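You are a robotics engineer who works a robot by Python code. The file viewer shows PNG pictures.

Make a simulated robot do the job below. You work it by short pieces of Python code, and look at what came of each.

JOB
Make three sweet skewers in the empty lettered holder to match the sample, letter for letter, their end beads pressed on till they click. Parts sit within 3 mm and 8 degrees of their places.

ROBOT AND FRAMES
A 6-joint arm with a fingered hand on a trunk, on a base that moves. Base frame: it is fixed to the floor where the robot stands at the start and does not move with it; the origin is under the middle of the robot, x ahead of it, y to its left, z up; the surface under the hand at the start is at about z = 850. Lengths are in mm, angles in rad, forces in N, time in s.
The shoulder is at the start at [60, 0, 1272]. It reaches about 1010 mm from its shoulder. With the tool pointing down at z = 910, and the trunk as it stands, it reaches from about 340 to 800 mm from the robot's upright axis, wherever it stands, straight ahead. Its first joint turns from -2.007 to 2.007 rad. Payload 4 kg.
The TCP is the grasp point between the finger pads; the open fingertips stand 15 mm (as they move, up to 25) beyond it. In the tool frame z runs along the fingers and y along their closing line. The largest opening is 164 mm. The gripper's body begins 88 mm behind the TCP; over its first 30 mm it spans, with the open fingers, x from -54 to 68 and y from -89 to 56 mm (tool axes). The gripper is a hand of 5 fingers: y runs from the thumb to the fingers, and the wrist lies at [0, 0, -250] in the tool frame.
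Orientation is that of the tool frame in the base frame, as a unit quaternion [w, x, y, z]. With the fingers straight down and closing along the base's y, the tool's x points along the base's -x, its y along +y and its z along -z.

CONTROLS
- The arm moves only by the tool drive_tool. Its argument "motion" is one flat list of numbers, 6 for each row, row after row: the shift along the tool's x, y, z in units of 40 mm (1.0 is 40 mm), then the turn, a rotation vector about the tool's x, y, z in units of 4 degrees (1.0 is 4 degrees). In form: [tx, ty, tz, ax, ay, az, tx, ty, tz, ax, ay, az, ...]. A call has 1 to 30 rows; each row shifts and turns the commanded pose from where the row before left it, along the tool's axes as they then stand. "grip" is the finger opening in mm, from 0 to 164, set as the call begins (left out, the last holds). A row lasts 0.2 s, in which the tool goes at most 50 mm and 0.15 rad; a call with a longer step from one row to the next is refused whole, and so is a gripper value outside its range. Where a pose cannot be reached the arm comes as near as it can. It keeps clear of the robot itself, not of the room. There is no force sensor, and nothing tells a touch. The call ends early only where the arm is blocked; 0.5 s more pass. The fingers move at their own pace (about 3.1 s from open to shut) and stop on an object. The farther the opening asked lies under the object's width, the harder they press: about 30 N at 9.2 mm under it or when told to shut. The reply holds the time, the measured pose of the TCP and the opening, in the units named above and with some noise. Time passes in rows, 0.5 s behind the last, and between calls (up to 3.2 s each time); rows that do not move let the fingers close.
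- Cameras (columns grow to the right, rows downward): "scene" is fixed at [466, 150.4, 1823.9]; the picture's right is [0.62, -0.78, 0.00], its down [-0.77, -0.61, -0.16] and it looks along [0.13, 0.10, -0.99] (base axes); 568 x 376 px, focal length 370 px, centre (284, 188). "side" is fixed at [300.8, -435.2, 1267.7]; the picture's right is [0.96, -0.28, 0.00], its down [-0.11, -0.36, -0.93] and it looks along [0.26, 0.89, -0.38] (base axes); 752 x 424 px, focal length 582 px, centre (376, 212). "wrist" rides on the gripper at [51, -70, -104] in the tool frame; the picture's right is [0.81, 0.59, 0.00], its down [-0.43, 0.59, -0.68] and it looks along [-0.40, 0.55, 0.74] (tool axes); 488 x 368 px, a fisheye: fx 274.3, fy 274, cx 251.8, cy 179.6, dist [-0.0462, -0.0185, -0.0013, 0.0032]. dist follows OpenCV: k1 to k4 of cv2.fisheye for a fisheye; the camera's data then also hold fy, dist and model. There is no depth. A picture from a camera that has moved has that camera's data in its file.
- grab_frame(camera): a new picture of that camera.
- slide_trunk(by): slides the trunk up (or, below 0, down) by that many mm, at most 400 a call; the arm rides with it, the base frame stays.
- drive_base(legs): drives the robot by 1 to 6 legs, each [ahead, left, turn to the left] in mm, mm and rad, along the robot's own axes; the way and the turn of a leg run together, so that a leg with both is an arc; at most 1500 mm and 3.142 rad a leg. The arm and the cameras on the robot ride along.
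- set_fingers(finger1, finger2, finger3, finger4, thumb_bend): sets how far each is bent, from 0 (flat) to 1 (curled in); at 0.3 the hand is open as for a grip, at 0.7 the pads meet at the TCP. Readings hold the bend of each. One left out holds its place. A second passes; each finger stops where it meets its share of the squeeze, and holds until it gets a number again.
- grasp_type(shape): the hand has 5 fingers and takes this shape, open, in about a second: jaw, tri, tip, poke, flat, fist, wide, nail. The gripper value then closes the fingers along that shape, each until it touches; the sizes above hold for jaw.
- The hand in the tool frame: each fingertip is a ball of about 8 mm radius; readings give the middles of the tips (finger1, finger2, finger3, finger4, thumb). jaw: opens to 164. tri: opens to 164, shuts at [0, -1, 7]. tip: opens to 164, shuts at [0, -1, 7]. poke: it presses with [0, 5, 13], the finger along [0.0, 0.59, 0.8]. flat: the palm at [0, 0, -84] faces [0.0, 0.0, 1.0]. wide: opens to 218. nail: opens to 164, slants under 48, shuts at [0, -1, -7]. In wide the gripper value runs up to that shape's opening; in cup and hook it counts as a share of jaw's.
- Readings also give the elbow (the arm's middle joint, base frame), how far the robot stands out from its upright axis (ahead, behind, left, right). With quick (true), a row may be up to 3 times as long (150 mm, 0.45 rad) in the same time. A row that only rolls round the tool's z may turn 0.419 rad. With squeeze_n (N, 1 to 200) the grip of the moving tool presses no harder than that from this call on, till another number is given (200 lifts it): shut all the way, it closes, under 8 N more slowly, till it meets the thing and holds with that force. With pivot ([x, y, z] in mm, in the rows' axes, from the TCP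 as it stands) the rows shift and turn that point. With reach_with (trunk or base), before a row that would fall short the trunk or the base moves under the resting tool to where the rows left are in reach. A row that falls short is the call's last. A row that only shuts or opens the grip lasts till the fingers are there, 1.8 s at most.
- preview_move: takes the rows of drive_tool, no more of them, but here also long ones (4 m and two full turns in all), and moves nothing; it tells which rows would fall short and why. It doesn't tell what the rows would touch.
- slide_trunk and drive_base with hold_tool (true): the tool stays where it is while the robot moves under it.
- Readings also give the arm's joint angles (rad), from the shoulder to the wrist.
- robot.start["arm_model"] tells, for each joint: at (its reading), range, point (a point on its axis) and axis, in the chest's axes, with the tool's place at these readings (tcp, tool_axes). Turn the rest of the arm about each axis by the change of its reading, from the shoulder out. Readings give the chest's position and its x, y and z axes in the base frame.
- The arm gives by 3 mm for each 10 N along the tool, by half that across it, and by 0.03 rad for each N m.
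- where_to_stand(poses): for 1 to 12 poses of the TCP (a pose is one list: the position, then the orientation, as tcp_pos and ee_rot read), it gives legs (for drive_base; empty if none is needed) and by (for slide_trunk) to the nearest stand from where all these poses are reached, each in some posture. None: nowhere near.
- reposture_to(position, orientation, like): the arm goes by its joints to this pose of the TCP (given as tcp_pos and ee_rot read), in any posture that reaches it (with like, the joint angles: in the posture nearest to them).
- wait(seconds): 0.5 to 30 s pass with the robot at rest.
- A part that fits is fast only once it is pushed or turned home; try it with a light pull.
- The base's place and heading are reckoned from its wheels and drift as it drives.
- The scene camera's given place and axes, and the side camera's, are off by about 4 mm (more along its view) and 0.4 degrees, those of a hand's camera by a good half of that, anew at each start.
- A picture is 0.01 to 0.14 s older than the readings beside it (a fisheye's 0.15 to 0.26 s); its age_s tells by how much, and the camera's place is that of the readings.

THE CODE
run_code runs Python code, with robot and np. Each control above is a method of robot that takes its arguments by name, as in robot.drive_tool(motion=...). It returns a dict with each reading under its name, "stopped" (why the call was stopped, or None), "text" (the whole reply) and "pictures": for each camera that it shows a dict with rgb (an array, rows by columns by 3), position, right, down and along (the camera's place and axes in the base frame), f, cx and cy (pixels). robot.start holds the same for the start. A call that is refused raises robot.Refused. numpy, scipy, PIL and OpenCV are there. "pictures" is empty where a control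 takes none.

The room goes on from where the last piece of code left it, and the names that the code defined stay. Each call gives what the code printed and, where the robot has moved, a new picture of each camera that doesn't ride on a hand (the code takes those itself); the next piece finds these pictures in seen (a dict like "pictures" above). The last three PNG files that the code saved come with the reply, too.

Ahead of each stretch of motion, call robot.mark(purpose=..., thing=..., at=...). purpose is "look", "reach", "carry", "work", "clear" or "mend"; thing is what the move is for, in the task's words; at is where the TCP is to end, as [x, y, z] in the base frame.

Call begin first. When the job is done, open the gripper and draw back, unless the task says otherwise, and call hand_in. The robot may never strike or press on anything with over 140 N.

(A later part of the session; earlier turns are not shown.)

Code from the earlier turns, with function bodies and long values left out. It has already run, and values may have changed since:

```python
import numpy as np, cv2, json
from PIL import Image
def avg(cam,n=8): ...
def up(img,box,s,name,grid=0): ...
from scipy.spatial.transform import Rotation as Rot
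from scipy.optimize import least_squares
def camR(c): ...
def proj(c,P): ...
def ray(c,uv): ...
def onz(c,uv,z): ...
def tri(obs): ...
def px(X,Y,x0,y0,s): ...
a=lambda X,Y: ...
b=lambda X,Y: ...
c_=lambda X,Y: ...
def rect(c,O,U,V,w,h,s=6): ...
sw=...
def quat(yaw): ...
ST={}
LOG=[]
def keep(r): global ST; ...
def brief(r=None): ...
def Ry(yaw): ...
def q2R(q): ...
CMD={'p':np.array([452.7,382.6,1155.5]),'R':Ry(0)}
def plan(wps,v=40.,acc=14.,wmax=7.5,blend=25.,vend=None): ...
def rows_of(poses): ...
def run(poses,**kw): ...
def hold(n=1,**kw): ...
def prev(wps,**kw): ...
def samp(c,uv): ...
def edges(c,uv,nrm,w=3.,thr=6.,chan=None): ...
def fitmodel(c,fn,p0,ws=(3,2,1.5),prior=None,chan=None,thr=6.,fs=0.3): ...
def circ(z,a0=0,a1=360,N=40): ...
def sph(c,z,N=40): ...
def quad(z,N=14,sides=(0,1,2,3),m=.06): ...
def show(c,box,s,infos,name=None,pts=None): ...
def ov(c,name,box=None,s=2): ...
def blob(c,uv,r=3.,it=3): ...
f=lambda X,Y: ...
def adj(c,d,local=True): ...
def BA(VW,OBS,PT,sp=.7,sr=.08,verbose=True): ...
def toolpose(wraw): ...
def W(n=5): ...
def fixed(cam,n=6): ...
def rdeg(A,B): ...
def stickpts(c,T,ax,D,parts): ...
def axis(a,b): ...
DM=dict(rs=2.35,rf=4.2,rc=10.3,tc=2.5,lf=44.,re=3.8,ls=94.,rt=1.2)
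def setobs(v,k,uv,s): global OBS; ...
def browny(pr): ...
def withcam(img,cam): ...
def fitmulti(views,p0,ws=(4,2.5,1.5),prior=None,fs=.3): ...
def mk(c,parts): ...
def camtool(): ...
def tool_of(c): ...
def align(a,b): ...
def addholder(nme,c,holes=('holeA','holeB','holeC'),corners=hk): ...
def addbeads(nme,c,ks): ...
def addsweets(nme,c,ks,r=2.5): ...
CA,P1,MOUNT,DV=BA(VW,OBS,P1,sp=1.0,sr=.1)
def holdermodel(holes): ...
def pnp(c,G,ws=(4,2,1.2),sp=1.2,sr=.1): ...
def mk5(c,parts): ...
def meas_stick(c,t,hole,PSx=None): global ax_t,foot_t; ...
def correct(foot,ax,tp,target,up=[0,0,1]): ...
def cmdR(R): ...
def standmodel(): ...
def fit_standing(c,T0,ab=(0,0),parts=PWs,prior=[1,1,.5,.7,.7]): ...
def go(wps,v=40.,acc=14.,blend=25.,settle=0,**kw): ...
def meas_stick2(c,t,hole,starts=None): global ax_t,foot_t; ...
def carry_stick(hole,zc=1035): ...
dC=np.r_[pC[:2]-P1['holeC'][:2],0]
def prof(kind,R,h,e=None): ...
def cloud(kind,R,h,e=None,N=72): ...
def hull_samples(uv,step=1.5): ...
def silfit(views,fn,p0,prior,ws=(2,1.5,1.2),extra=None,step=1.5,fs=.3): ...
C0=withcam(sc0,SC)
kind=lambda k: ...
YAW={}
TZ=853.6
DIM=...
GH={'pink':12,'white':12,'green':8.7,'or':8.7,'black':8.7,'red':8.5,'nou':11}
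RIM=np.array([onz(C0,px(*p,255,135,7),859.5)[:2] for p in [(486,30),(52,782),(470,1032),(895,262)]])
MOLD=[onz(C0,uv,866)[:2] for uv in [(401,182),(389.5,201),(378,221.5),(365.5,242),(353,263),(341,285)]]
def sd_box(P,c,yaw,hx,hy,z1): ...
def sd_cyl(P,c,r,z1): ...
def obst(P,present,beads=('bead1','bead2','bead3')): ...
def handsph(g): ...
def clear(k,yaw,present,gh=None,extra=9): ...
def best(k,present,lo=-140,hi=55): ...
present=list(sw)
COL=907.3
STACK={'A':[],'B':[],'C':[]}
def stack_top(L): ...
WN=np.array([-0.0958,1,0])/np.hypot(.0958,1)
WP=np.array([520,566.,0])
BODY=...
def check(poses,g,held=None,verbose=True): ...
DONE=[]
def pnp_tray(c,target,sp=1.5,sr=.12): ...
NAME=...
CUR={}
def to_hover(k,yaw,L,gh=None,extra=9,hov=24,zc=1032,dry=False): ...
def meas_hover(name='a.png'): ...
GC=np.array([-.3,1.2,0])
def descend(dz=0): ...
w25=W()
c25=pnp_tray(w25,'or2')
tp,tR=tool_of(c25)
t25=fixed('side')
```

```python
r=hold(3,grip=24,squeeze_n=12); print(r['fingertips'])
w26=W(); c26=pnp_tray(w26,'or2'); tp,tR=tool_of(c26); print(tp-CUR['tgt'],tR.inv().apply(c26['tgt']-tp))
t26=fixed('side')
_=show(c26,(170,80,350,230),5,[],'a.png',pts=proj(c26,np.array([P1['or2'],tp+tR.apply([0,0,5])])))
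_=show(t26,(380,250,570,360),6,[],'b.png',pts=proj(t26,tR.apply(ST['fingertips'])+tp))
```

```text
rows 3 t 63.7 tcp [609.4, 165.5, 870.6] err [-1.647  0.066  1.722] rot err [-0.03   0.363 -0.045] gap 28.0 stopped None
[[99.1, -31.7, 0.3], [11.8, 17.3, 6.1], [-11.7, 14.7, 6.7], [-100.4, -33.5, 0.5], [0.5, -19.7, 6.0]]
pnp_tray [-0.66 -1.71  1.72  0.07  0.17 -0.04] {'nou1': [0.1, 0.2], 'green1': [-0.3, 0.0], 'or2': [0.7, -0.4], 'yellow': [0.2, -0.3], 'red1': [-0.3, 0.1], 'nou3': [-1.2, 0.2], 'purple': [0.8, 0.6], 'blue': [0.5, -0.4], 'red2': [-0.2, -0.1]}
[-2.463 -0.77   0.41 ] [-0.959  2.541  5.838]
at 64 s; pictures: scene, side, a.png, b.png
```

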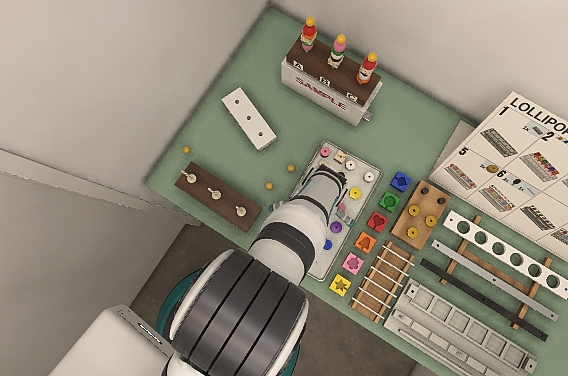

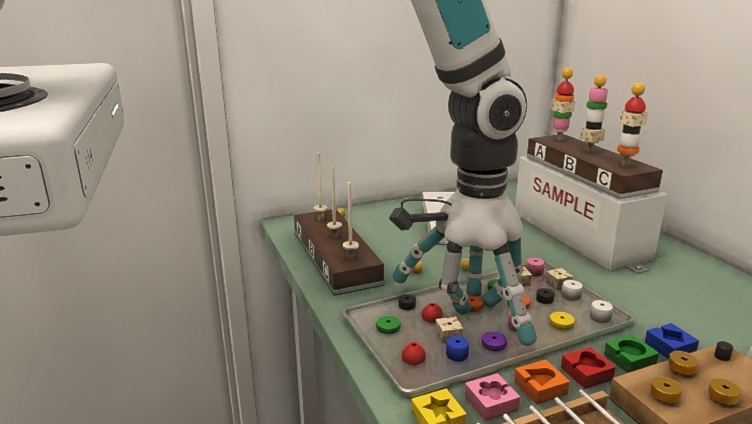

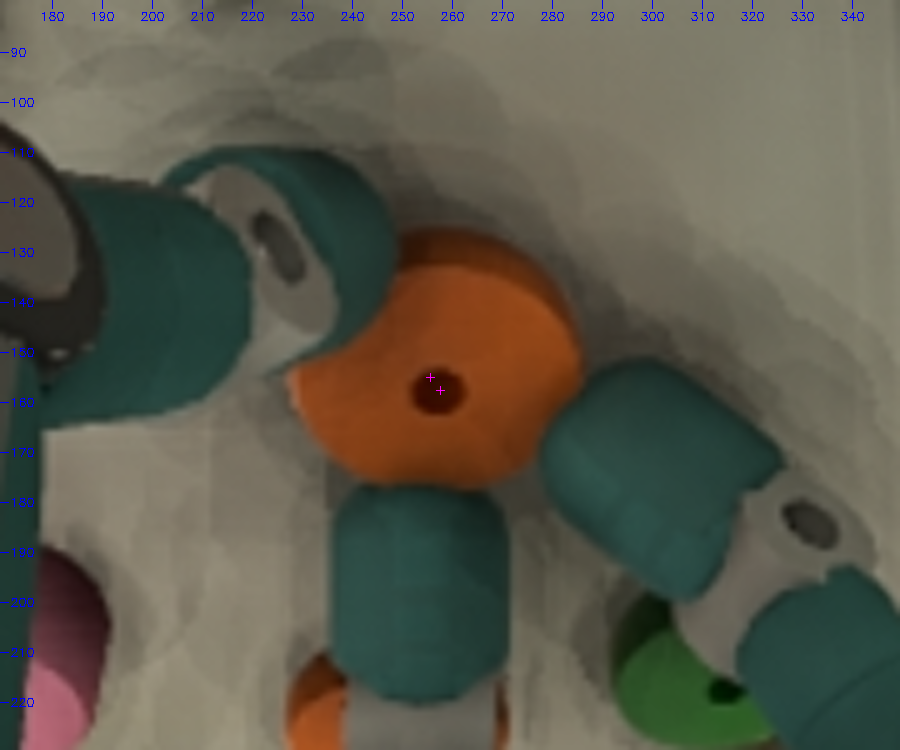

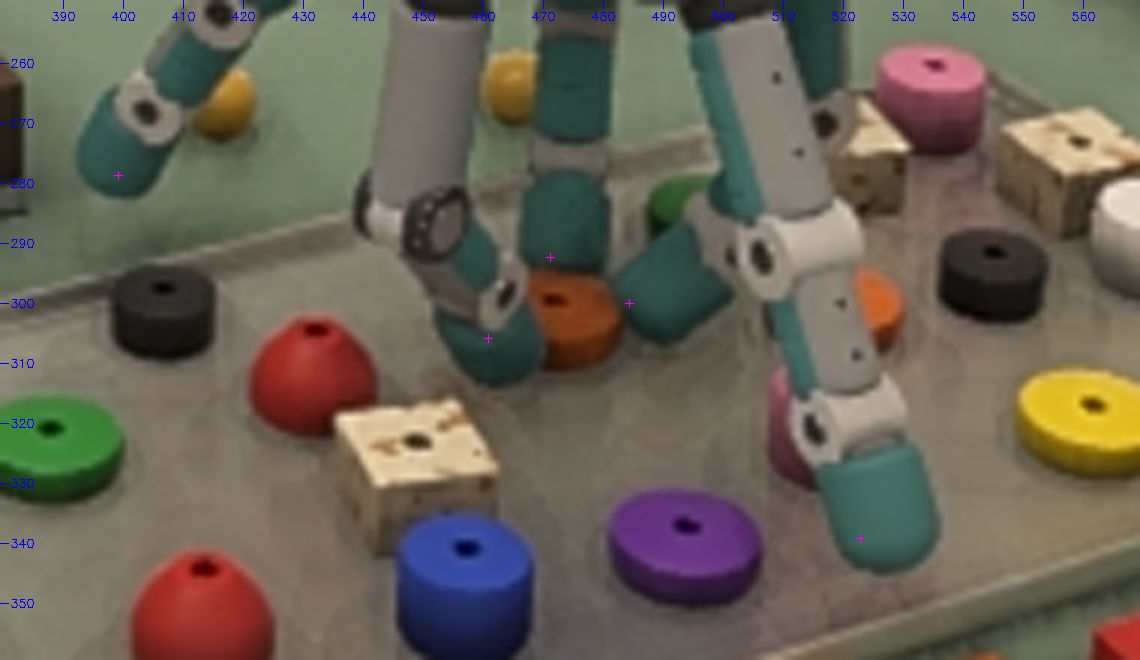

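```python
robot.mark(purpose='carry',thing='orange ring for C',at=[478,293,1025])
r=go([(CMD['p']+[0,0,32],CMD['R'])],v=12,acc=5,settle=1); print(r['fingertips'])
w27=W(); t27=fixed('side')
_=show(w27,(170,80,350,230),5,[],'a.png'); _=show(t27,(420,240,540,320),9,[],'b.png')
```

```text
rows 6 t 65.1 tcp [608.8, 165.0, 901.3] err [-2.247 -0.434  0.422] rot err [-0.03   0.363 -0.045] gap 27.7 stopped None
[[88.6, -29.3, 5.3], [11.8, 17.3, 6.1], [-10.6, 15.6, 5.9], [-99.6, -31.4, 0.2], [0.5, -19.7, 6.0]]
at 65 s; pictures: scene, side, a.png, b.png
```

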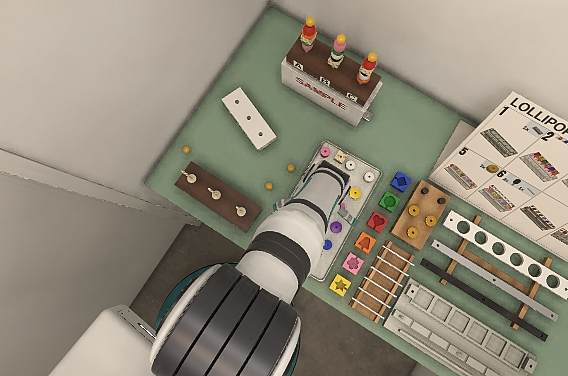

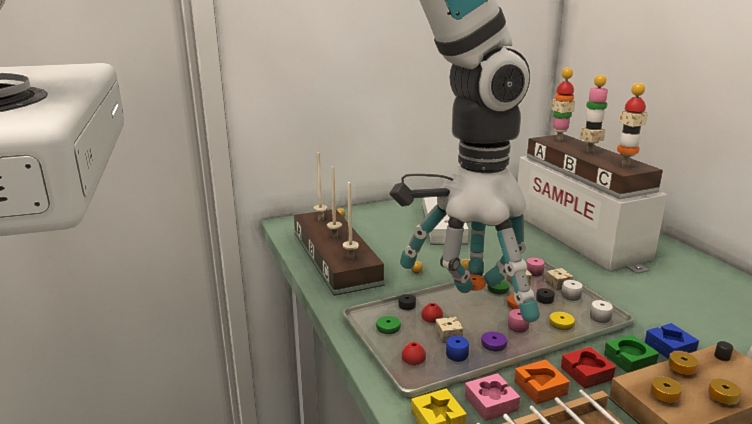

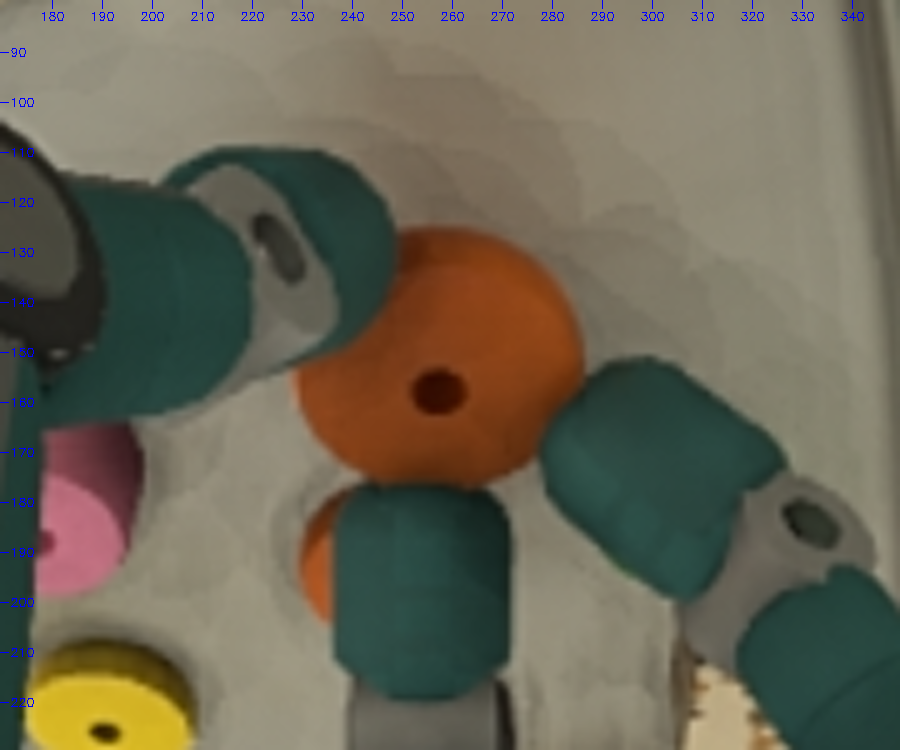

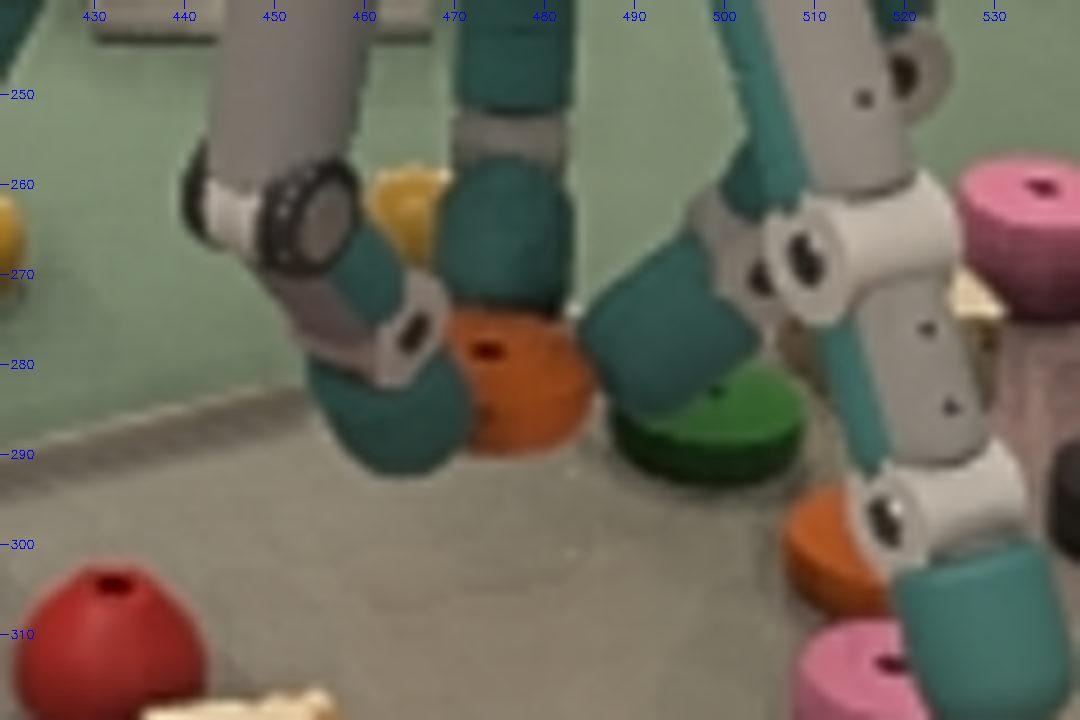

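```python
GC=np.array([-1.,2.6,0])
TIP={L:np.r_[P1['hole'+L][:2],COL+94.3] for L in 'ABC'}
def note_grasp(c):
    tp,tR=tool_of(c); CUR['top_t']=tR.inv().apply(c['tgt']-tp); CUR['R_t']=tR.inv()*Rot.from_euler('z',YAW[CUR['k']],degrees=True); print('in hand',CUR['top_t'].round(2))
note_grasp(c26)
EH={L:np.array([-2.,.3,1.2]) for L in 'ABC'}
def carry(yaw=-45,gap=10,lift=0,dry=False):
    L=CUR['L']; h=DIM[CUR['kd']][1]; a_t=CUR['R_t'].apply([0,0,1]); Rt=align(Ry(yaw).apply(a_t),[0,0,1])*Ry(yaw)
    pt=TIP[L]+[0,0,gap+h]-Rt.apply(CUR['top_t']); q=pt-EH[L]; Rq=cmdR(Rt); p0=CMD['p']; dirv=q[:2]-p0[:2]; zc=max(q[2]+8,1034)
    for f_ in (.65,.5,.35,.2,.05):
        wp=([(p0+[0,0,lift*.25],CMD['R']),(p0+[0,0,lift],CMD['R'])] if lift else [])+[(np.r_[p0[:2]+f_*dirv,zc],Rot.from_rotvec((Rq*CMD['R'].inv()).as_rotvec()*(f_+.1))*CMD['R']),(np.r_[q[:2]-dirv/np.linalg.norm(dirv)*8,zc],Rq),(q,Rq)]
        ps=plan(wp,36,7,blend=([3,22] if lift else [])+[45,25])
        if check(ps,ST['finger_gap'],held=16,verbose=False)>7: break
    m=check(ps,ST['finger_gap'],held=16); print('f',f_,'rows',len(ps))
    if dry or m<0: return False
    robot.mark(purpose='carry',thing=NAME[CUR['kd']]+' for '+L,at=[*pt[:2].round(1).tolist(),round(stack_top(L)+h+float(CUR['top_t'][2]),1)])
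    run(ps+[ps[-1]]*2); return True
if carry():
    w28=W(); t28=fixed('side'); c28=pnp(w28,holdermodel([])); tp,tR=tool_of(c28); print('E',tp-CMD['p'])
    top=tp+tR.apply(CUR['top_t'])
    _=show(c28,(150,20,410,240),4,[c28['I']],'a.png',pts=proj(c28,np.array([top,TIP['C'],np.r_[TIP['C'][:2],COL]]))); _=show(t28,(310,140,390,268),8,[],'b.png',pts=proj(t28,np.array([top,TIP['C'],np.r_[TIP['C'][:2],COL]])))
```

```text
in hand [-0.96  2.54  5.84]
clear {'stickC': 5, 'holder': 19}
f 0.05 rows 14
rows 16 t 68.4 tcp [477.4, 289.9, 1026.9] err [ 0.309 -1.652  0.662] rot err [-0.34   0.377  0.072] gap 27.7 stopped None
pnp [-2.18 -0.89 -0.62  0.01 -0.01 -0.  ] inl 72 / 74 med 0.09
E [-1.378 -1.634  2.177]
at 68 s; pictures: scene, side, a.png, b.png
```

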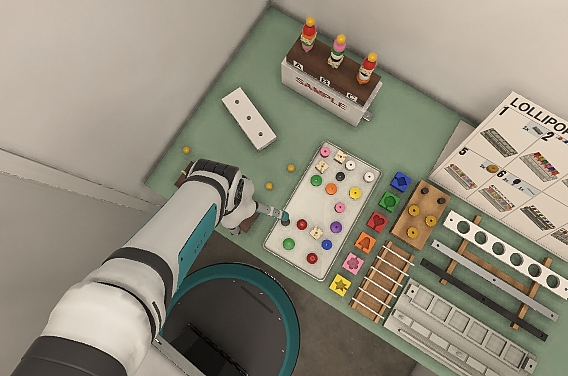

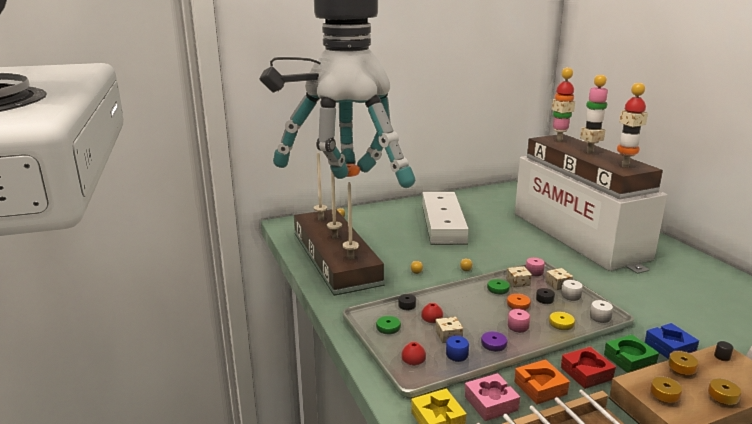

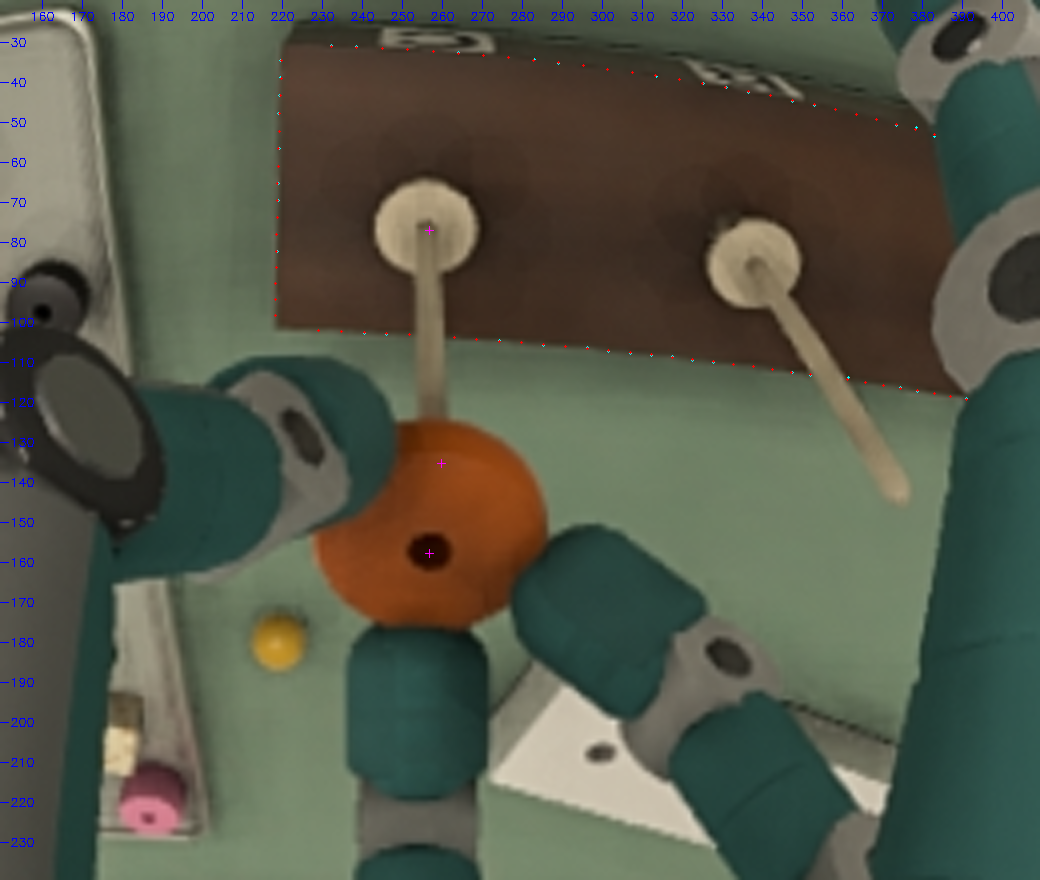

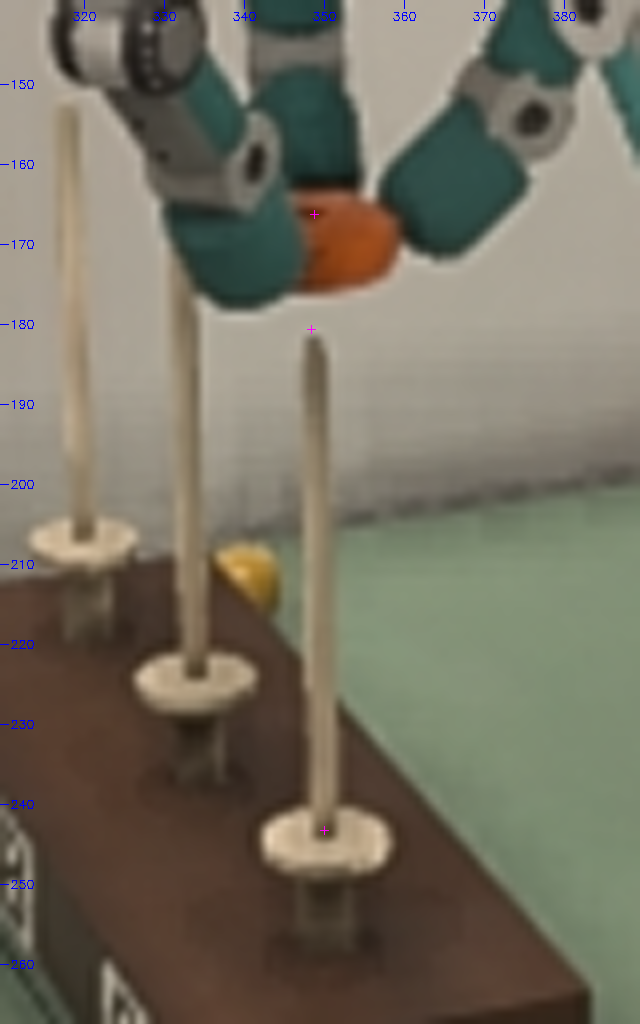

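```python
COL=906.4
def teal(rgb): return (rgb[...,1]>1.28*rgb[...,0]+3)&(rgb[...,2]>.8*rgb[...,1])
def val_w(c,q,n): return ~teal(samp(c,q+2*n))&~teal(samp(c,q-2*n))&~teal(samp(c,q+3.5*n))
LEAN={L:np.zeros(2) for L in 'ABC'}
def fit_stick(c,t,L,hide,verbose=True):
    """shaft between the stack and what the held part hides"""
    H=P1['hole'+L]+(dC if L=='C' else 0); h0=stack_top(L)-COL
    def geo(p): ax=axis(p[2],p[3]); return H+[p[0],p[1],0]+ax*(COL-H[2]+p[4]),ax
    pw=[('shaft',h0+5,hide,18)] if hide>h0+8 else []
    if not STACK[L]: pw+=[('colnear',-85,85,12),('colfar',100,150,4),('colfar',210,260,4)]
    ps=[('shaft',h0+4,88,18)]
    v=[(t,lambda p:stickpts(t,*geo(p),DM,ps))]
    if pw: v.append((c,lambda p:stickpts(c,*geo(p),DM,pw)))
    best=None
    for l0 in [LEAN[L],(0,0),(0,1.2),(0,-1.2)]:
        p,I=fitmulti(v,[0,0,*l0,0],prior=[.5,.5,1.5,1.5,.3],ws=(3,2,1.5)); s_=sum(i['n'] for i in I)
        if best is None or s_>best[0]+1: best=(s_,p,I)
    _,p,I=best; T,ax=geo(p); LEAN[L]=p[2:4]; tip=T+ax*94.2
    if verbose: print('stick',p.round(2),[(i['n'],i['N']) for i in I],'tip',tip.round(2))
    return tip,ax,I
def fit_sweet(c,t,use_side=True):
    kd=CUR['kd']; R_,h_,e_=DIM[kd]; tp,tR=tool_of(c); top0=tp+tR.apply(CUR['top_t']); Rs=tR*CUR['R_t']; cl=cloud(kd,R_,h_,e_)
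    u0=proj(c,top0); ub=blob(c,blob(c,u0,11,2),8.5)
    top1=onz(c,ub,top0[2]); ph,Ih=fitmodel(c,circ(top0[2],N=30),[*top1[:2],3.05],ws=(2,1.5),chan=lambda pr:pr.max(-1),thr=2,prior=[1,1,.15]); uh=proj(c,np.r_[ph[:2],top0[2]])
    pose=lambda p:Rot.from_rotvec(np.radians(p[3:6]))*Rs
    fn=lambda p:pose(p).apply(cl)+p[:3]
    uc=proj(t,top1)[0]
    val_s=lambda cc,q,n:(q[:,0]>uc+.5)&~teal(samp(cc,q-1.5*n))
    V=[(c,val_w)]+([(t,val_s)] if use_side else [])
    p,I=silfit(V,fn,[*top1,0,0,0],[1,1,.6,1.5,1.5,4 if kd=='nou' else .01],ws=(3,2,1.5),extra=lambda p:3*(proj(c,p[:3])-uh))
    Rn=pose(p); ax=Rn.apply([0,0,1]); top=p[:3]; CUR['top_t']=tR.inv().apply(top-tp); CUR['R_t']=tR.inv()*Rn
    print('sweet d',(top-top0).round(2),'drot',p[3:].round(1),'tilt',np.degrees(ax[:2]).round(1),'hole r',ph[2].round(2),[(i['n'],i['N']) for i in I])
    return top,top-h_*ax,ax,[Ih]+I
def meas_thread(w=None,t=None,name='a.png'):
    w=w or W(); t=t or fixed('side'); L=CUR['L']; c=pnp(w,holdermodel([])); tp,tR=tool_of(c)
    top,bot,ax,Is=fit_sweet(c,t)
    hide=min(88,bot[2]-DIM[CUR['kd']][0]*(1.4 if CUR['kd']=='nou' else 1)*1.85-3-COL)
    tip,sax,Ik=fit_stick(c,t,L,hide); TIP[L]=tip
    off=bot-(tip+sax*(bot[2]-tip[2])/sax[2]*0); print('bottom-tip',off.round(2),'E',(tp-CMD['p']).round(1))
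    CUR.update(c=c,t=t,tp=tp,tR=tR,top=top,bot=bot,ax=ax,tip=tip,sax=sax,off=off)
    i1=show(c,(205,55,315,205),6,Is[:2]+Ik[1:],None,pts=proj(c,np.array([bot,tip])))
    u=proj(t,tip).astype(int); i2=show(t,(u[0]-25,u[1]-35,u[0]+25,u[1]+55),10,Is[2:]+Ik[:1],None,pts=proj(t,np.array([top,bot,tip])))
    Image.fromarray(np.hstack([i1,i2])).save(name)
meas_thread(w28,t28)
```

```text
pnp [-2.18 -0.89 -0.62  0.01 -0.01 -0.  ] inl 72 / 74 med 0.09
sweet d [-0.63  0.17  0.24] drot [-0.4 -3.1 -0. ] tilt [-3.   0.4] hole r 2.86 [(64, 65), (17, 28)]
stick [ 0.12  0.05 -0.13 -0.15  0.67] [(25, 36), (53, 56)] tip [ 477.5   291.98 1001.27]
bottom-tip [ 0.56 -0.84 11.56] E [-1.4 -1.6  2.2]
at 68 s; pictures: a.png
```

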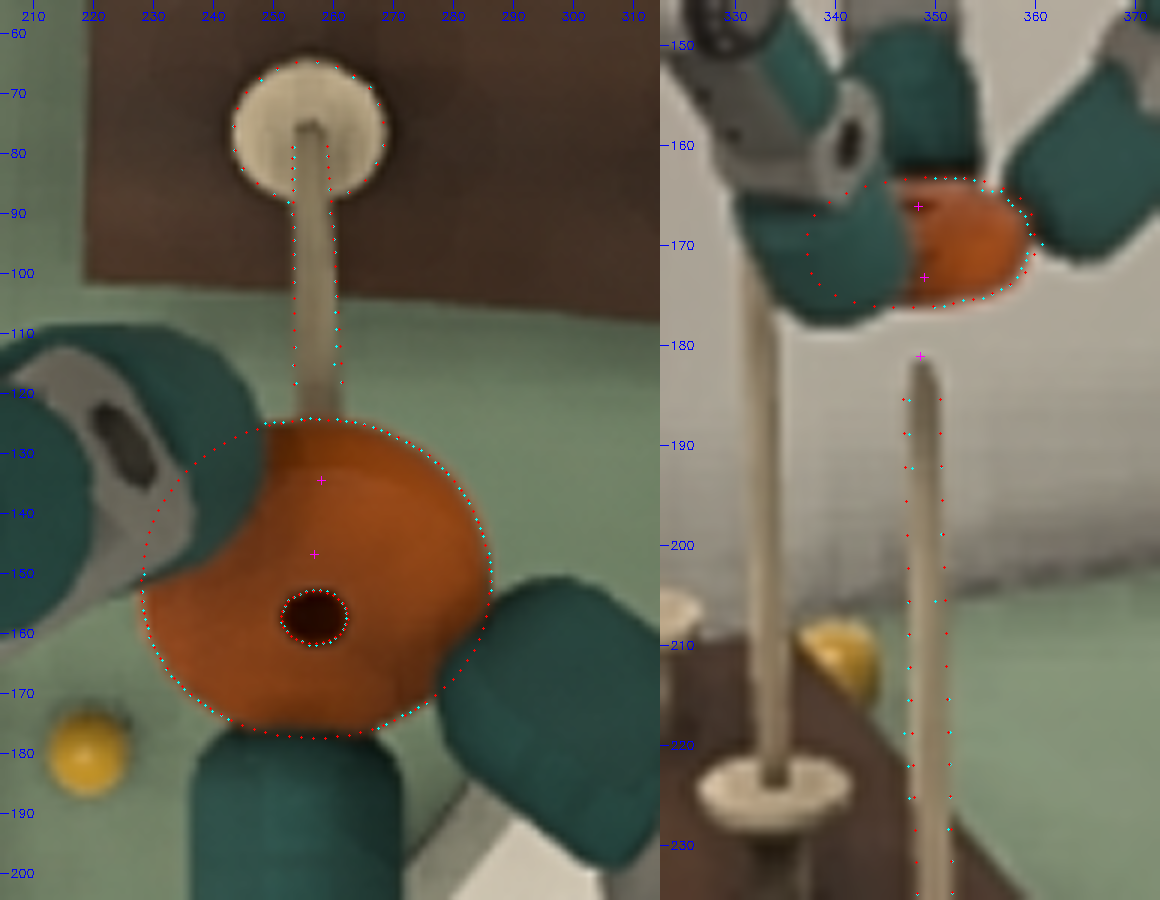

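```python
def calib(c,k,pos=None):
    kd=kind(k); R_,h_,e_=DIM[kd]; top=pos if pos is not None else c['tgt']
    fn=lambda p:Rot.from_euler('z',p[3],degrees=True).apply(cloud(kd,p[0],p[1],p[2]))+top
    p,I=silfit([(c,val_w)],fn,[R_,h_,e_,YAW[k]],[.5,.3,1.,5 if kd=='nou' else .01],ws=(2.5,1.5)); print('calib',k,p.round(2),I[0]['n'],I[0]['N']); return p,I[0]
p,I=calib(c25,'or2'); DIM['or']=DIM['green']=tuple(p[:3])
note_grasp(c26); meas_thread(w28,t28)
def nudge(dxy,dz,n=3,dR=None):
    p0=CMD['p'].copy(); R=CMD['R'] if dR is None else dR*CMD['R']
    q=lambda a_,b_:(p0+np.r_[np.array(dxy)*a_,dz*b_],R)
    return run([q(1,.45),q(1,.85),q(1,1)]+[q(1,1)]*(n-2))
o=CUR['off']; nudge(-o[:2],-(o[2]-3.5))
meas_thread(name='b.png')
```

```text
calib or2 [14.93  9.47  1.79 -0.  ] 94 113
in hand [-0.96  2.54  5.84]
pnp [-2.18 -0.89 -0.62  0.01 -0.01 -0.  ] inl 72 / 74 med 0.09
sweet d [-0.7   0.04  0.41] drot [-0.1  0.5 -0. ] tilt [0.6 0.2] hole r 2.86 [(57, 64), (22, 28)]
stick [ 0.12  0.03 -0.13 -0.14  0.67] [(25, 36), (53, 56)] tip [ 477.49  292.   1001.27]
bottom-tip [-0.13 -0.95 12.24] E [-1.4 -1.6  2.2]
rows 4 t 69.3 tcp [476.9, 291.3, 1018.2] err [-0.32  -1.203  0.7  ] rot err [0.039 0.095 0.072] gap 27.7 stopped None
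pnp [-0.13  0.71 -1.85 -0.01  0.01 -0.04] inl 70 / 72 med 0.07
sweet d [ 0.33  0.03 -0.58] drot [-0.  -0.9 -0. ] tilt [-0.5  0. ] hole r 2.85 [(56, 63), (18, 27)]
stick [ 0.22  0.19 -0.3  -0.53  0.13] [(27, 36), (49, 56)] tip [ 477.26  291.38 1000.73]
bottom-tip [-0.05  2.11  3.86] E [-2.2 -0.2  2.6]
at 69 s; pictures: scene, side, a.png, b.png
```

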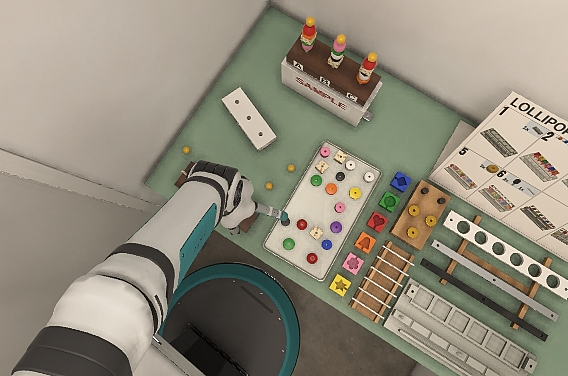

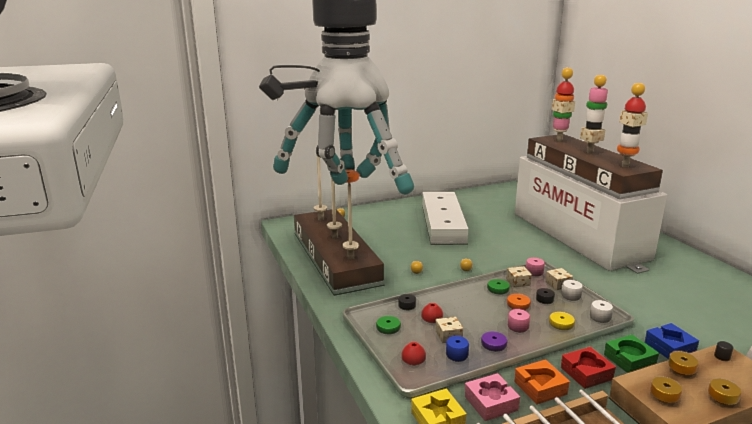

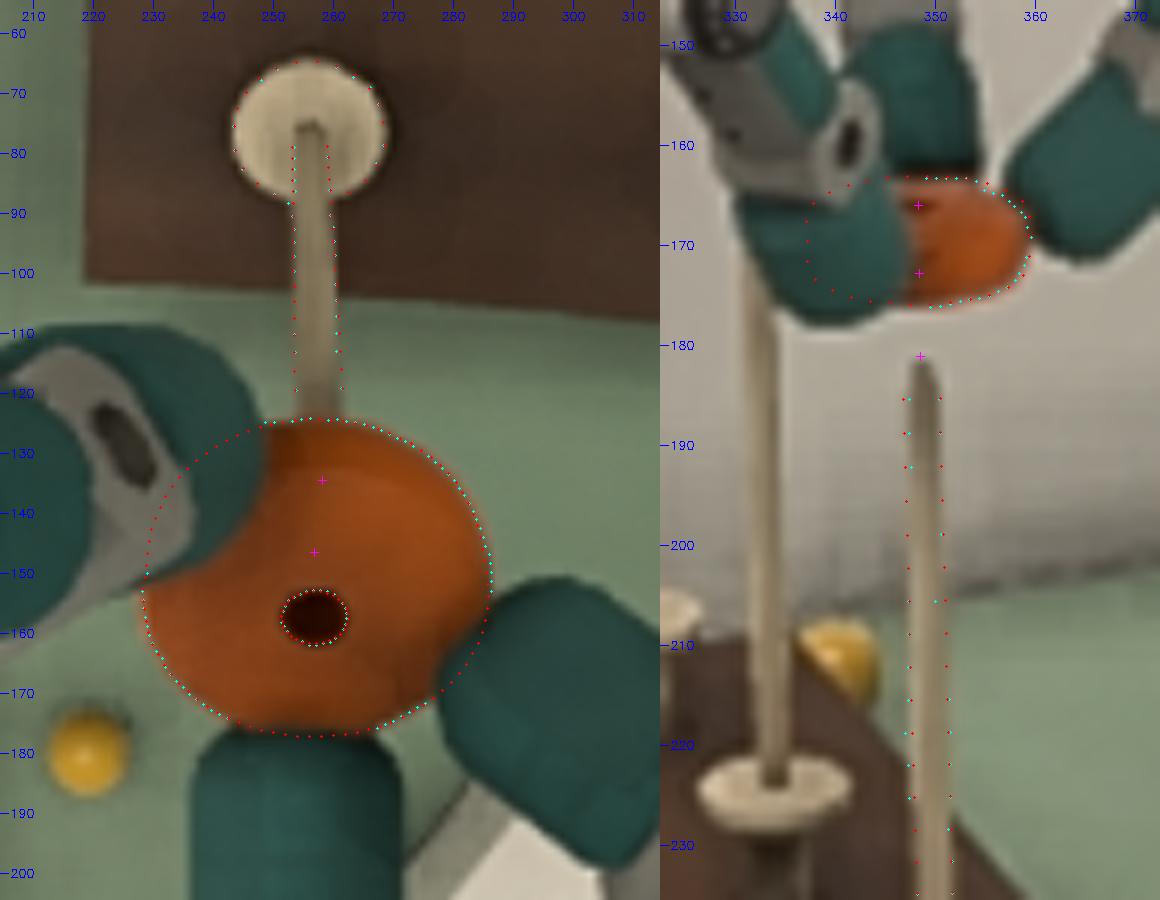

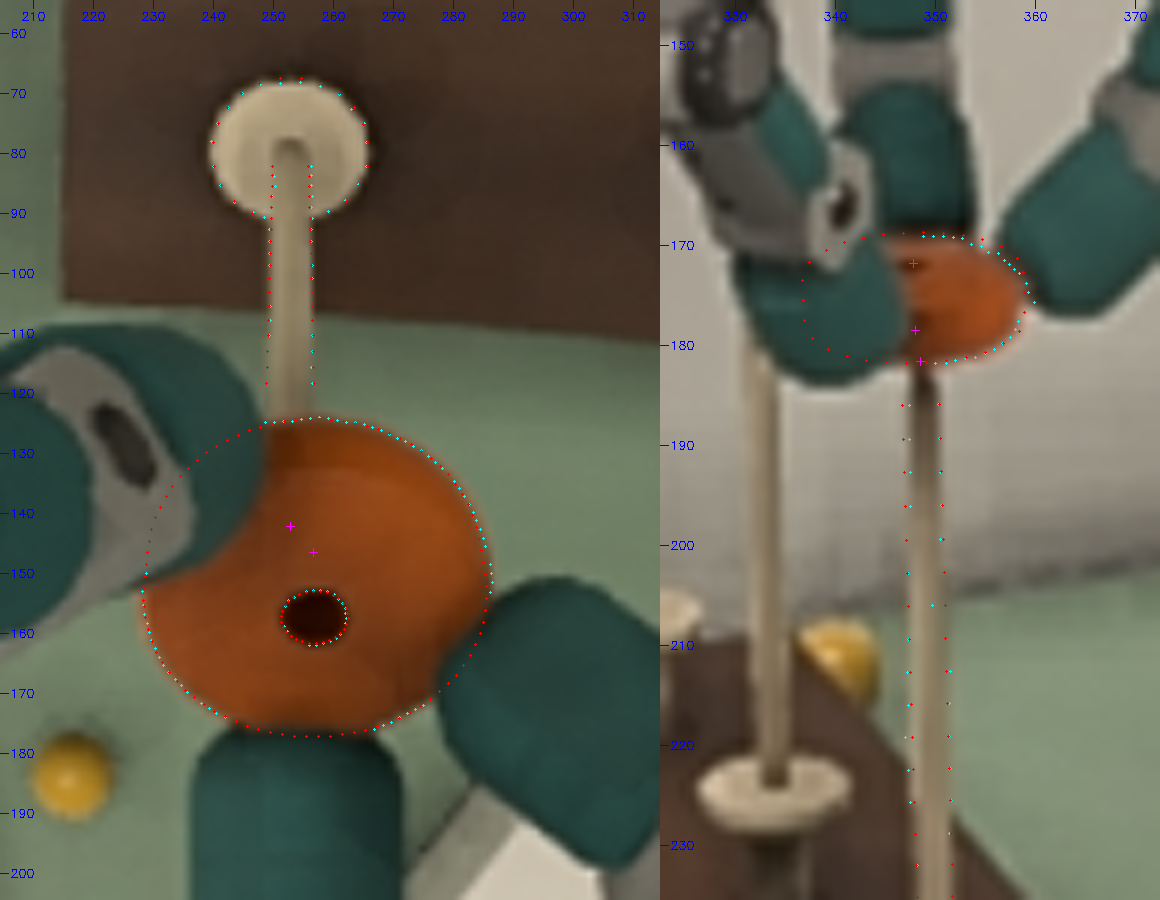

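```python
def center(tol=.65,nmax=3,gap=2.5):
    for i in range(nmax):
        o=CUR['off']
        if np.hypot(*o[:2])<tol: return True
        run([(CMD['p']+[-o[0],-o[1],-max(0,(o[2]-gap))*.6],CMD['R'])]*3); meas_thread(name='a.png')
    return np.hypot(*CUR['off'][:2])<tol
if center():
    o=CUR['off']; h=DIM[CUR['kd']][1]; p0=CMD['p'].copy(); D=o[2]+h+4
    run([(p0+[-o[0]*.5,-o[1]*.5,-z],CMD['R']) for z in (1.5,3.5,5.5,8,11,14,D)])
    w=W(); t=fixed('side'); u=proj(t,CUR['tip']).astype(int)
    Image.fromarray(np.hstack([up(w['rgb'],(205,55,315,205),6,None,10),up(t['rgb'],(u[0]-25,u[1]-35,u[0]+25,u[1]+55),10,None,10)])).save('b.png')
```

```text
rows 3 t 70.0 tcp [476.7, 289.7, 1017.5] err [-0.569 -0.691  0.815] rot err [ 0.039  0.095 -0.034] gap 27.7 stopped None
pnp [-1.32 -0.27 -0.3   0.01  0.01 -0.05] inl 71 / 73 med 0.08
sweet d [-0.6  -0.12  0.97] drot [ 0.4  1.5 -0. ] tilt [ 0.9 -0.5] hole r 2.87 [(60, 64), (25, 29)]
stick [ 0.18 -0.11 -0.22 -0.21  0.52] [(25, 36), (51, 56)] tip [ 477.37  291.72 1001.12]
bottom-tip [-1.25  0.26  1.8 ] E [-2.5  0.4  0.7]
rows 3 t 70.7 tcp [477.1, 288.5, 1017.1] err [-1.424 -1.626  0.415] rot err [0.039 0.095 0.072] gap 27.7 stopped None
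pnp [-2.5  -0.22 -0.26  0.01 -0.   -0.  ] inl 71 / 72 med 0.08
sweet d [ 0.21  0.12 -0.3 ] drot [-0.6 -0.2 -0. ] tilt [0.8 0.2] hole r 2.84 [(59, 65), (26, 29)]
stick [ 0.19  0.13 -0.16 -0.21  0.31] [(27, 36), (52, 56)] tip [ 477.51  291.94 1000.91]
bottom-tip [ 0.49 -1.06  2.08] E [-2.1 -0.4  1.1]
rows 3 t 71.4 tcp [476.4, 292.2, 1017.3] err [-1.637  1.015  0.615] rot err [0.039 0.095 0.072] gap 27.7 stopped None
pnp [-0.15 -0.86 -0.91  0.01  0.   -0.01] inl 71 / 72 med 0.07
sweet d [ 0.01 -0.07 -0.03] drot [ 0.5 -0.1 -0. ] tilt [ 0.7 -0.2] hole r 2.85 [(58, 64), (22, 28)]
stick [ 0.28  0.18 -0.33 -0.39  0.25] [(26, 36), (43, 56)] tip [ 477.25  291.63 1000.85]
bottom-tip [-0.24  1.55  2.16] E [-2.7  0.8  1.2]
at 71 s; pictures: scene, side, a.png
```

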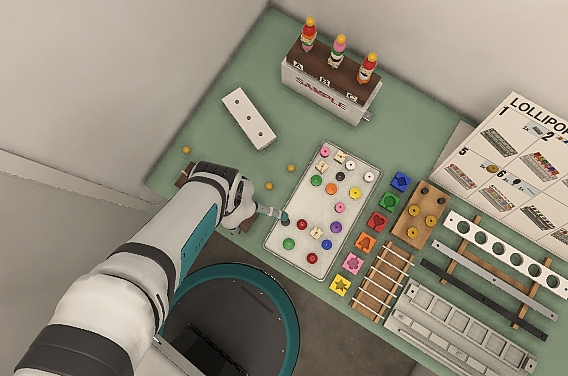

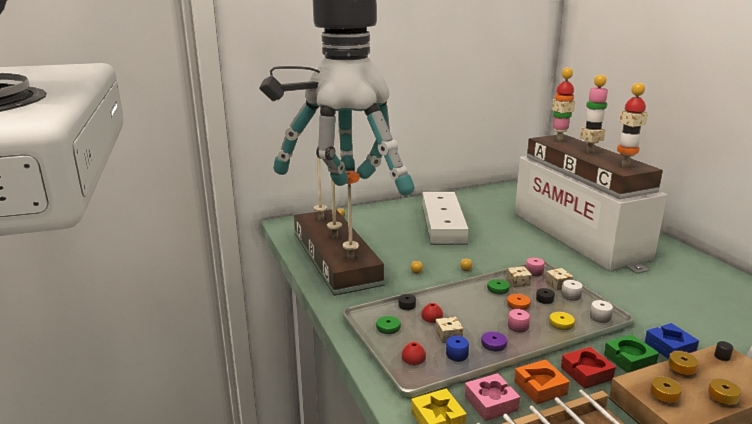

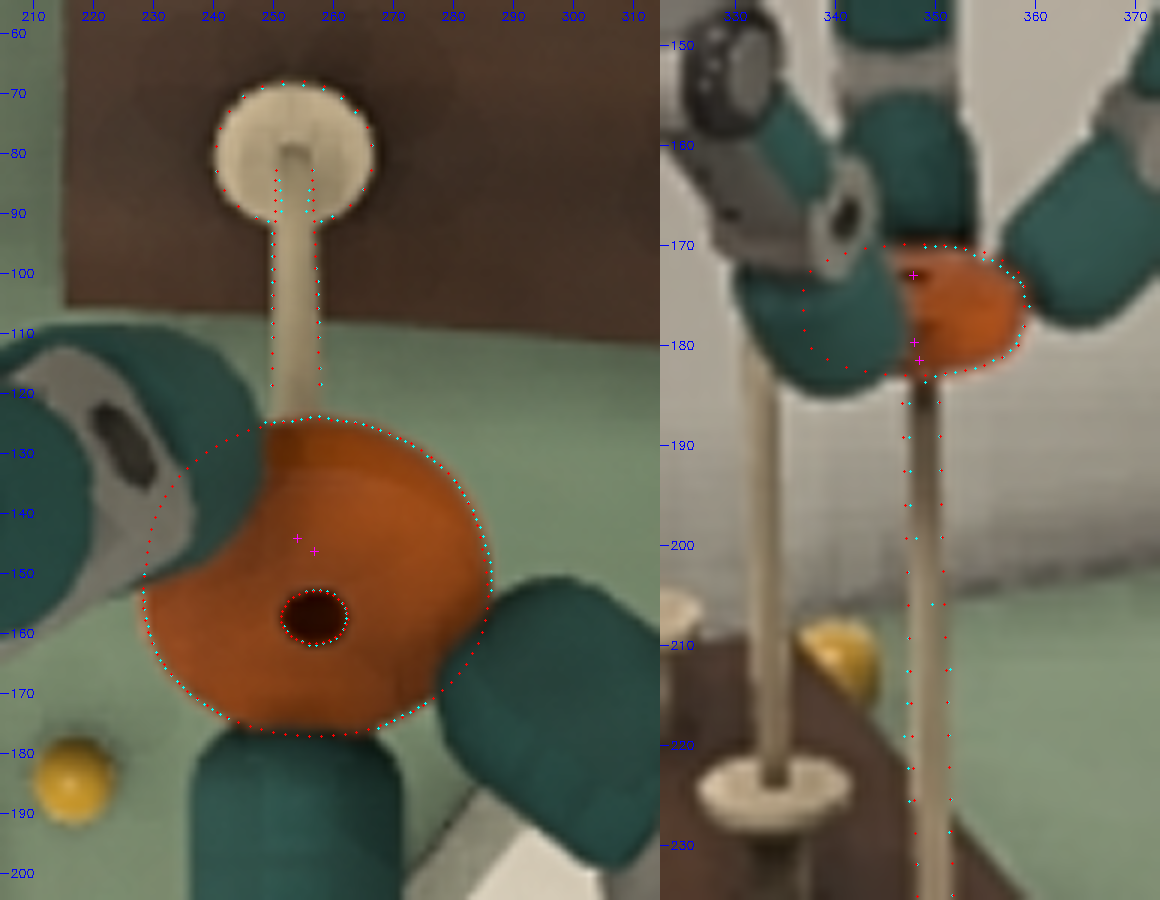

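```python
for r_ in LOG[-6:]: print(r_['time'],r_['tcp_pos'],r_['joint angles'],r_['chest position'],r_['chest axes'][2],r_['robot x, y, heading'])
for i in range(4):
    r=keep(robot.wait(seconds=0.5)); w=W(3); c=pnp(w,holdermodel([])); tp,tR=tool_of(c)
    print(r['time'],r['tcp_pos'],r['joint angles'],r['chest position'],r['chest axes'][2],'E',(tp-CMD['p']).round(2),'raw',(w['tp']-CMD['p']).round(2))
```

```text
65.1 [608.8, 165.0, 901.3] [-0.098, 0.803, 0.0, 1.834, 0.002, 0.499, -0.387] [42.5, 113.9, 1271.0] [0.0018, 0.0011, 1.0] [39.8, 115.0, 0.003]
68.4 [477.4, 289.9, 1026.9] [-0.433, 0.344, 0.0, 2.201, 0.005, 0.597, -0.351] [42.1, 112.9, 1271.4] [0.001, 0.0015, 1.0] [39.8, 115.0, 0.003]
69.3 [476.9, 291.3, 1018.2] [-0.436, 0.365, 0.0, 2.203, 0.009, 0.567, -0.349] [42.1, 113.0, 1271.4] [0.001, 0.0015, 1.0] [39.8, 115.0, 0.003]
70.0 [476.7, 289.7, 1017.5] [-0.435, 0.365, 0.0, 2.208, 0.009, 0.564, -0.353] [42.1, 113.0, 1271.4] [0.001, 0.0015, 1.0] [39.8, 115.0, 0.003]
70.7 [477.1, 288.5, 1017.1] [-0.429, 0.367, 0.0, 2.204, 0.009, 0.565, -0.358] [42.2, 113.0, 1271.4] [0.0011, 0.0015, 1.0] [39.8, 115.0, 0.003]
71.4 [476.4, 292.2, 1017.3] [-0.436, 0.365, 0.0, 2.204, 0.009, 0.564, -0.351] [42.1, 113.0, 1271.4] [0.0011, 0.0015, 1.0] [39.8, 115.0, 0.003]
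pnp [-0.18 -0.85 -0.91  0.01 -0.   -0.  ] inl 71 / 72 med 0.08
71.9 [476.4, 292.2, 1017.4] [-0.435, 0.365, 0.0, 2.204, 0.009, 0.564, -0.351] [42.1, 113.0, 1271.4] [0.0011, 0.0015, 1.0] E [-2.64  0.8   1.15] raw [-1.42  1.17  1.08]
pnp [-0.22 -0.84 -0.85  0.01 -0.   -0.01] inl 72 / 72 med 0.07
72.4 [476.4, 292.2, 1017.3] [-0.435, 0.365, 0.0, 2.204, 0.009, 0.564, -0.351] [42.1, 113.0, 1271.4] [0.0011, 0.0015, 1.0] E [-2.59  0.77  1.11] raw [-1.42  1.17  1.08]
pnp [-0.21 -0.79 -1.02  0.01  0.01 -0.01] inl 70 / 71 med 0.08
72.9 [476.4, 292.2, 1017.3] [-0.435, 0.365, 0.0, 2.204, 0.009, 0.564, -0.351] [42.1, 113.0, 1271.4] [0.0011, 0.0015, 1.0] E [-2.68  0.78  1.26] raw [-1.42  1.17  1.08]
pnp [-0.21 -0.79 -0.99  0.01  0.01 -0.02] inl 72 / 72 med 0.09
73.5 [476.4, 292.2, 1017.3] [-0.435, 0.365, 0.0, 2.204, 0.009, 0.564, -0.351] [42.1, 113.0, 1271.4] [0.0011, 0.0015, 1.0] E [-2.66  0.78  1.25] raw [-1.42  1.17  1.08]
at 73 s; pictures: scene, side
```

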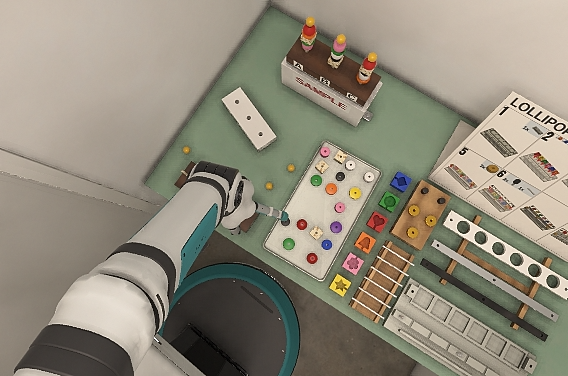

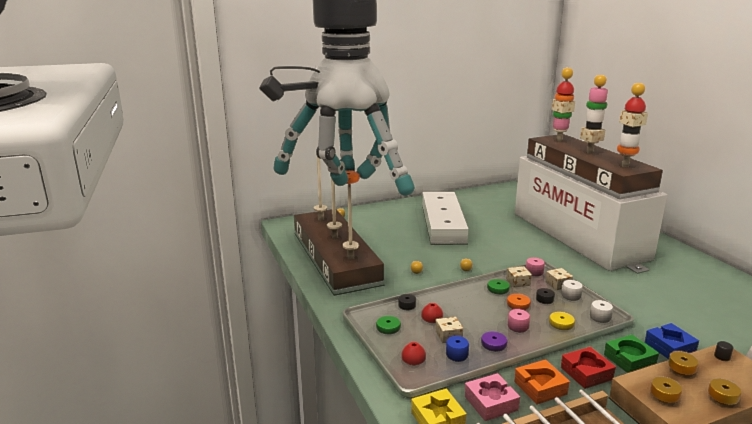

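```python
def center(tol=.95,nmax=2,gap=2.,gain=.65):
    for i in range(nmax):
        o=CUR['off']
        if np.hypot(*o[:2])<tol: return True
        g_=gain if np.hypot(*o[:2])<2.2 else .85
        run([(CMD['p']+[-o[0]*g_,-o[1]*g_,-max(0,(o[2]-gap))*.6],CMD['R'])]*3); meas_thread(name='a.png')
    return np.hypot(*CUR['off'][:2])<tol
def enter(depth=6.,name='b.png'):
    o=CUR['off']; p0=CMD['p'].copy(); D=o[2]+depth; n=int(np.ceil(D/2.5))
    run([(p0+[-o[0]*.3,-o[1]*.3,-D*(i+1)/n],CMD['R']) for i in range(n)]+[(p0+[-o[0]*.3,-o[1]*.3,-D],CMD['R'])])
    meas_thread(name=name)
if center(): enter()
```

```text
rows 3 t 74.1 tcp [477.0, 290.2, 1018.9] err [-1.193  0.02   2.309] rot err [0.039 0.095 0.072] gap 28.0 stopped None
pnp [ 0.04 -0.65  1.14  0.01  0.   -0.  ] inl 71 / 72 med 0.09
sweet d [-0.51 -0.32  0.62] drot [ 1.5 -0.  -0. ] tilt [ 0.6 -1.7] hole r 2.87 [(59, 65), (24, 28)]
stick [ 0.21  0.07 -0.17 -0.    0.22] [(27, 36), (44, 56)] tip [ 477.5   292.31 1000.82]
bottom-tip [-1.05 -0.34  3.15] E [-2.9  0.7  1.6]
rows 3 t 74.8 tcp [477.8, 290.8, 1018.0] err [-1.075  0.4    2.099] rot err [ 0.039  0.095 -0.034] gap 28.0 stopped None
pnp [-0.66 -1.08 -0.14  0.01 -0.   -0.03] inl 71 / 72 med 0.09
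sweet d [ 0.1   0.04 -0.17] drot [-0.4 -0.   0. ] tilt [ 0.7 -1.4] hole r 2.86 [(60, 66), (26, 28)]
stick [ 0.22  0.05 -0.22 -0.09  0.45] [(26, 36), (47, 56)] tip [ 477.42  292.1  1001.05]
bottom-tip [-0.37 -0.29  2.2 ] E [-3.1  0.3  1.7]
rows 5 t 76.1 tcp [478.1, 289.0, 1010.7] err [-0.886 -1.485  2.997] rot err [0.039 0.095 0.072] gap 27.5 stopped None
pnp [-0.64 -1.31 -0.79  0.02  0.01 -0.11] inl 70 / 71 med 0.1
sweet d [ 0.45  0.61 -0.22] drot [-1.4  0.8 -0. ] tilt [1.4 0. ] hole r 2.81 [(62, 69), (26, 28)]
stick [ 0.11  0.04  0.01 -0.27  0.5 ] [(25, 36), (46, 56)] tip [ 477.76  291.74 1001.1 ]
bottom-tip [ 0.42  0.23 -5.79] E [-2.4  0.   2.2]
at 76 s; pictures: scene, side, a.png, b.png
```

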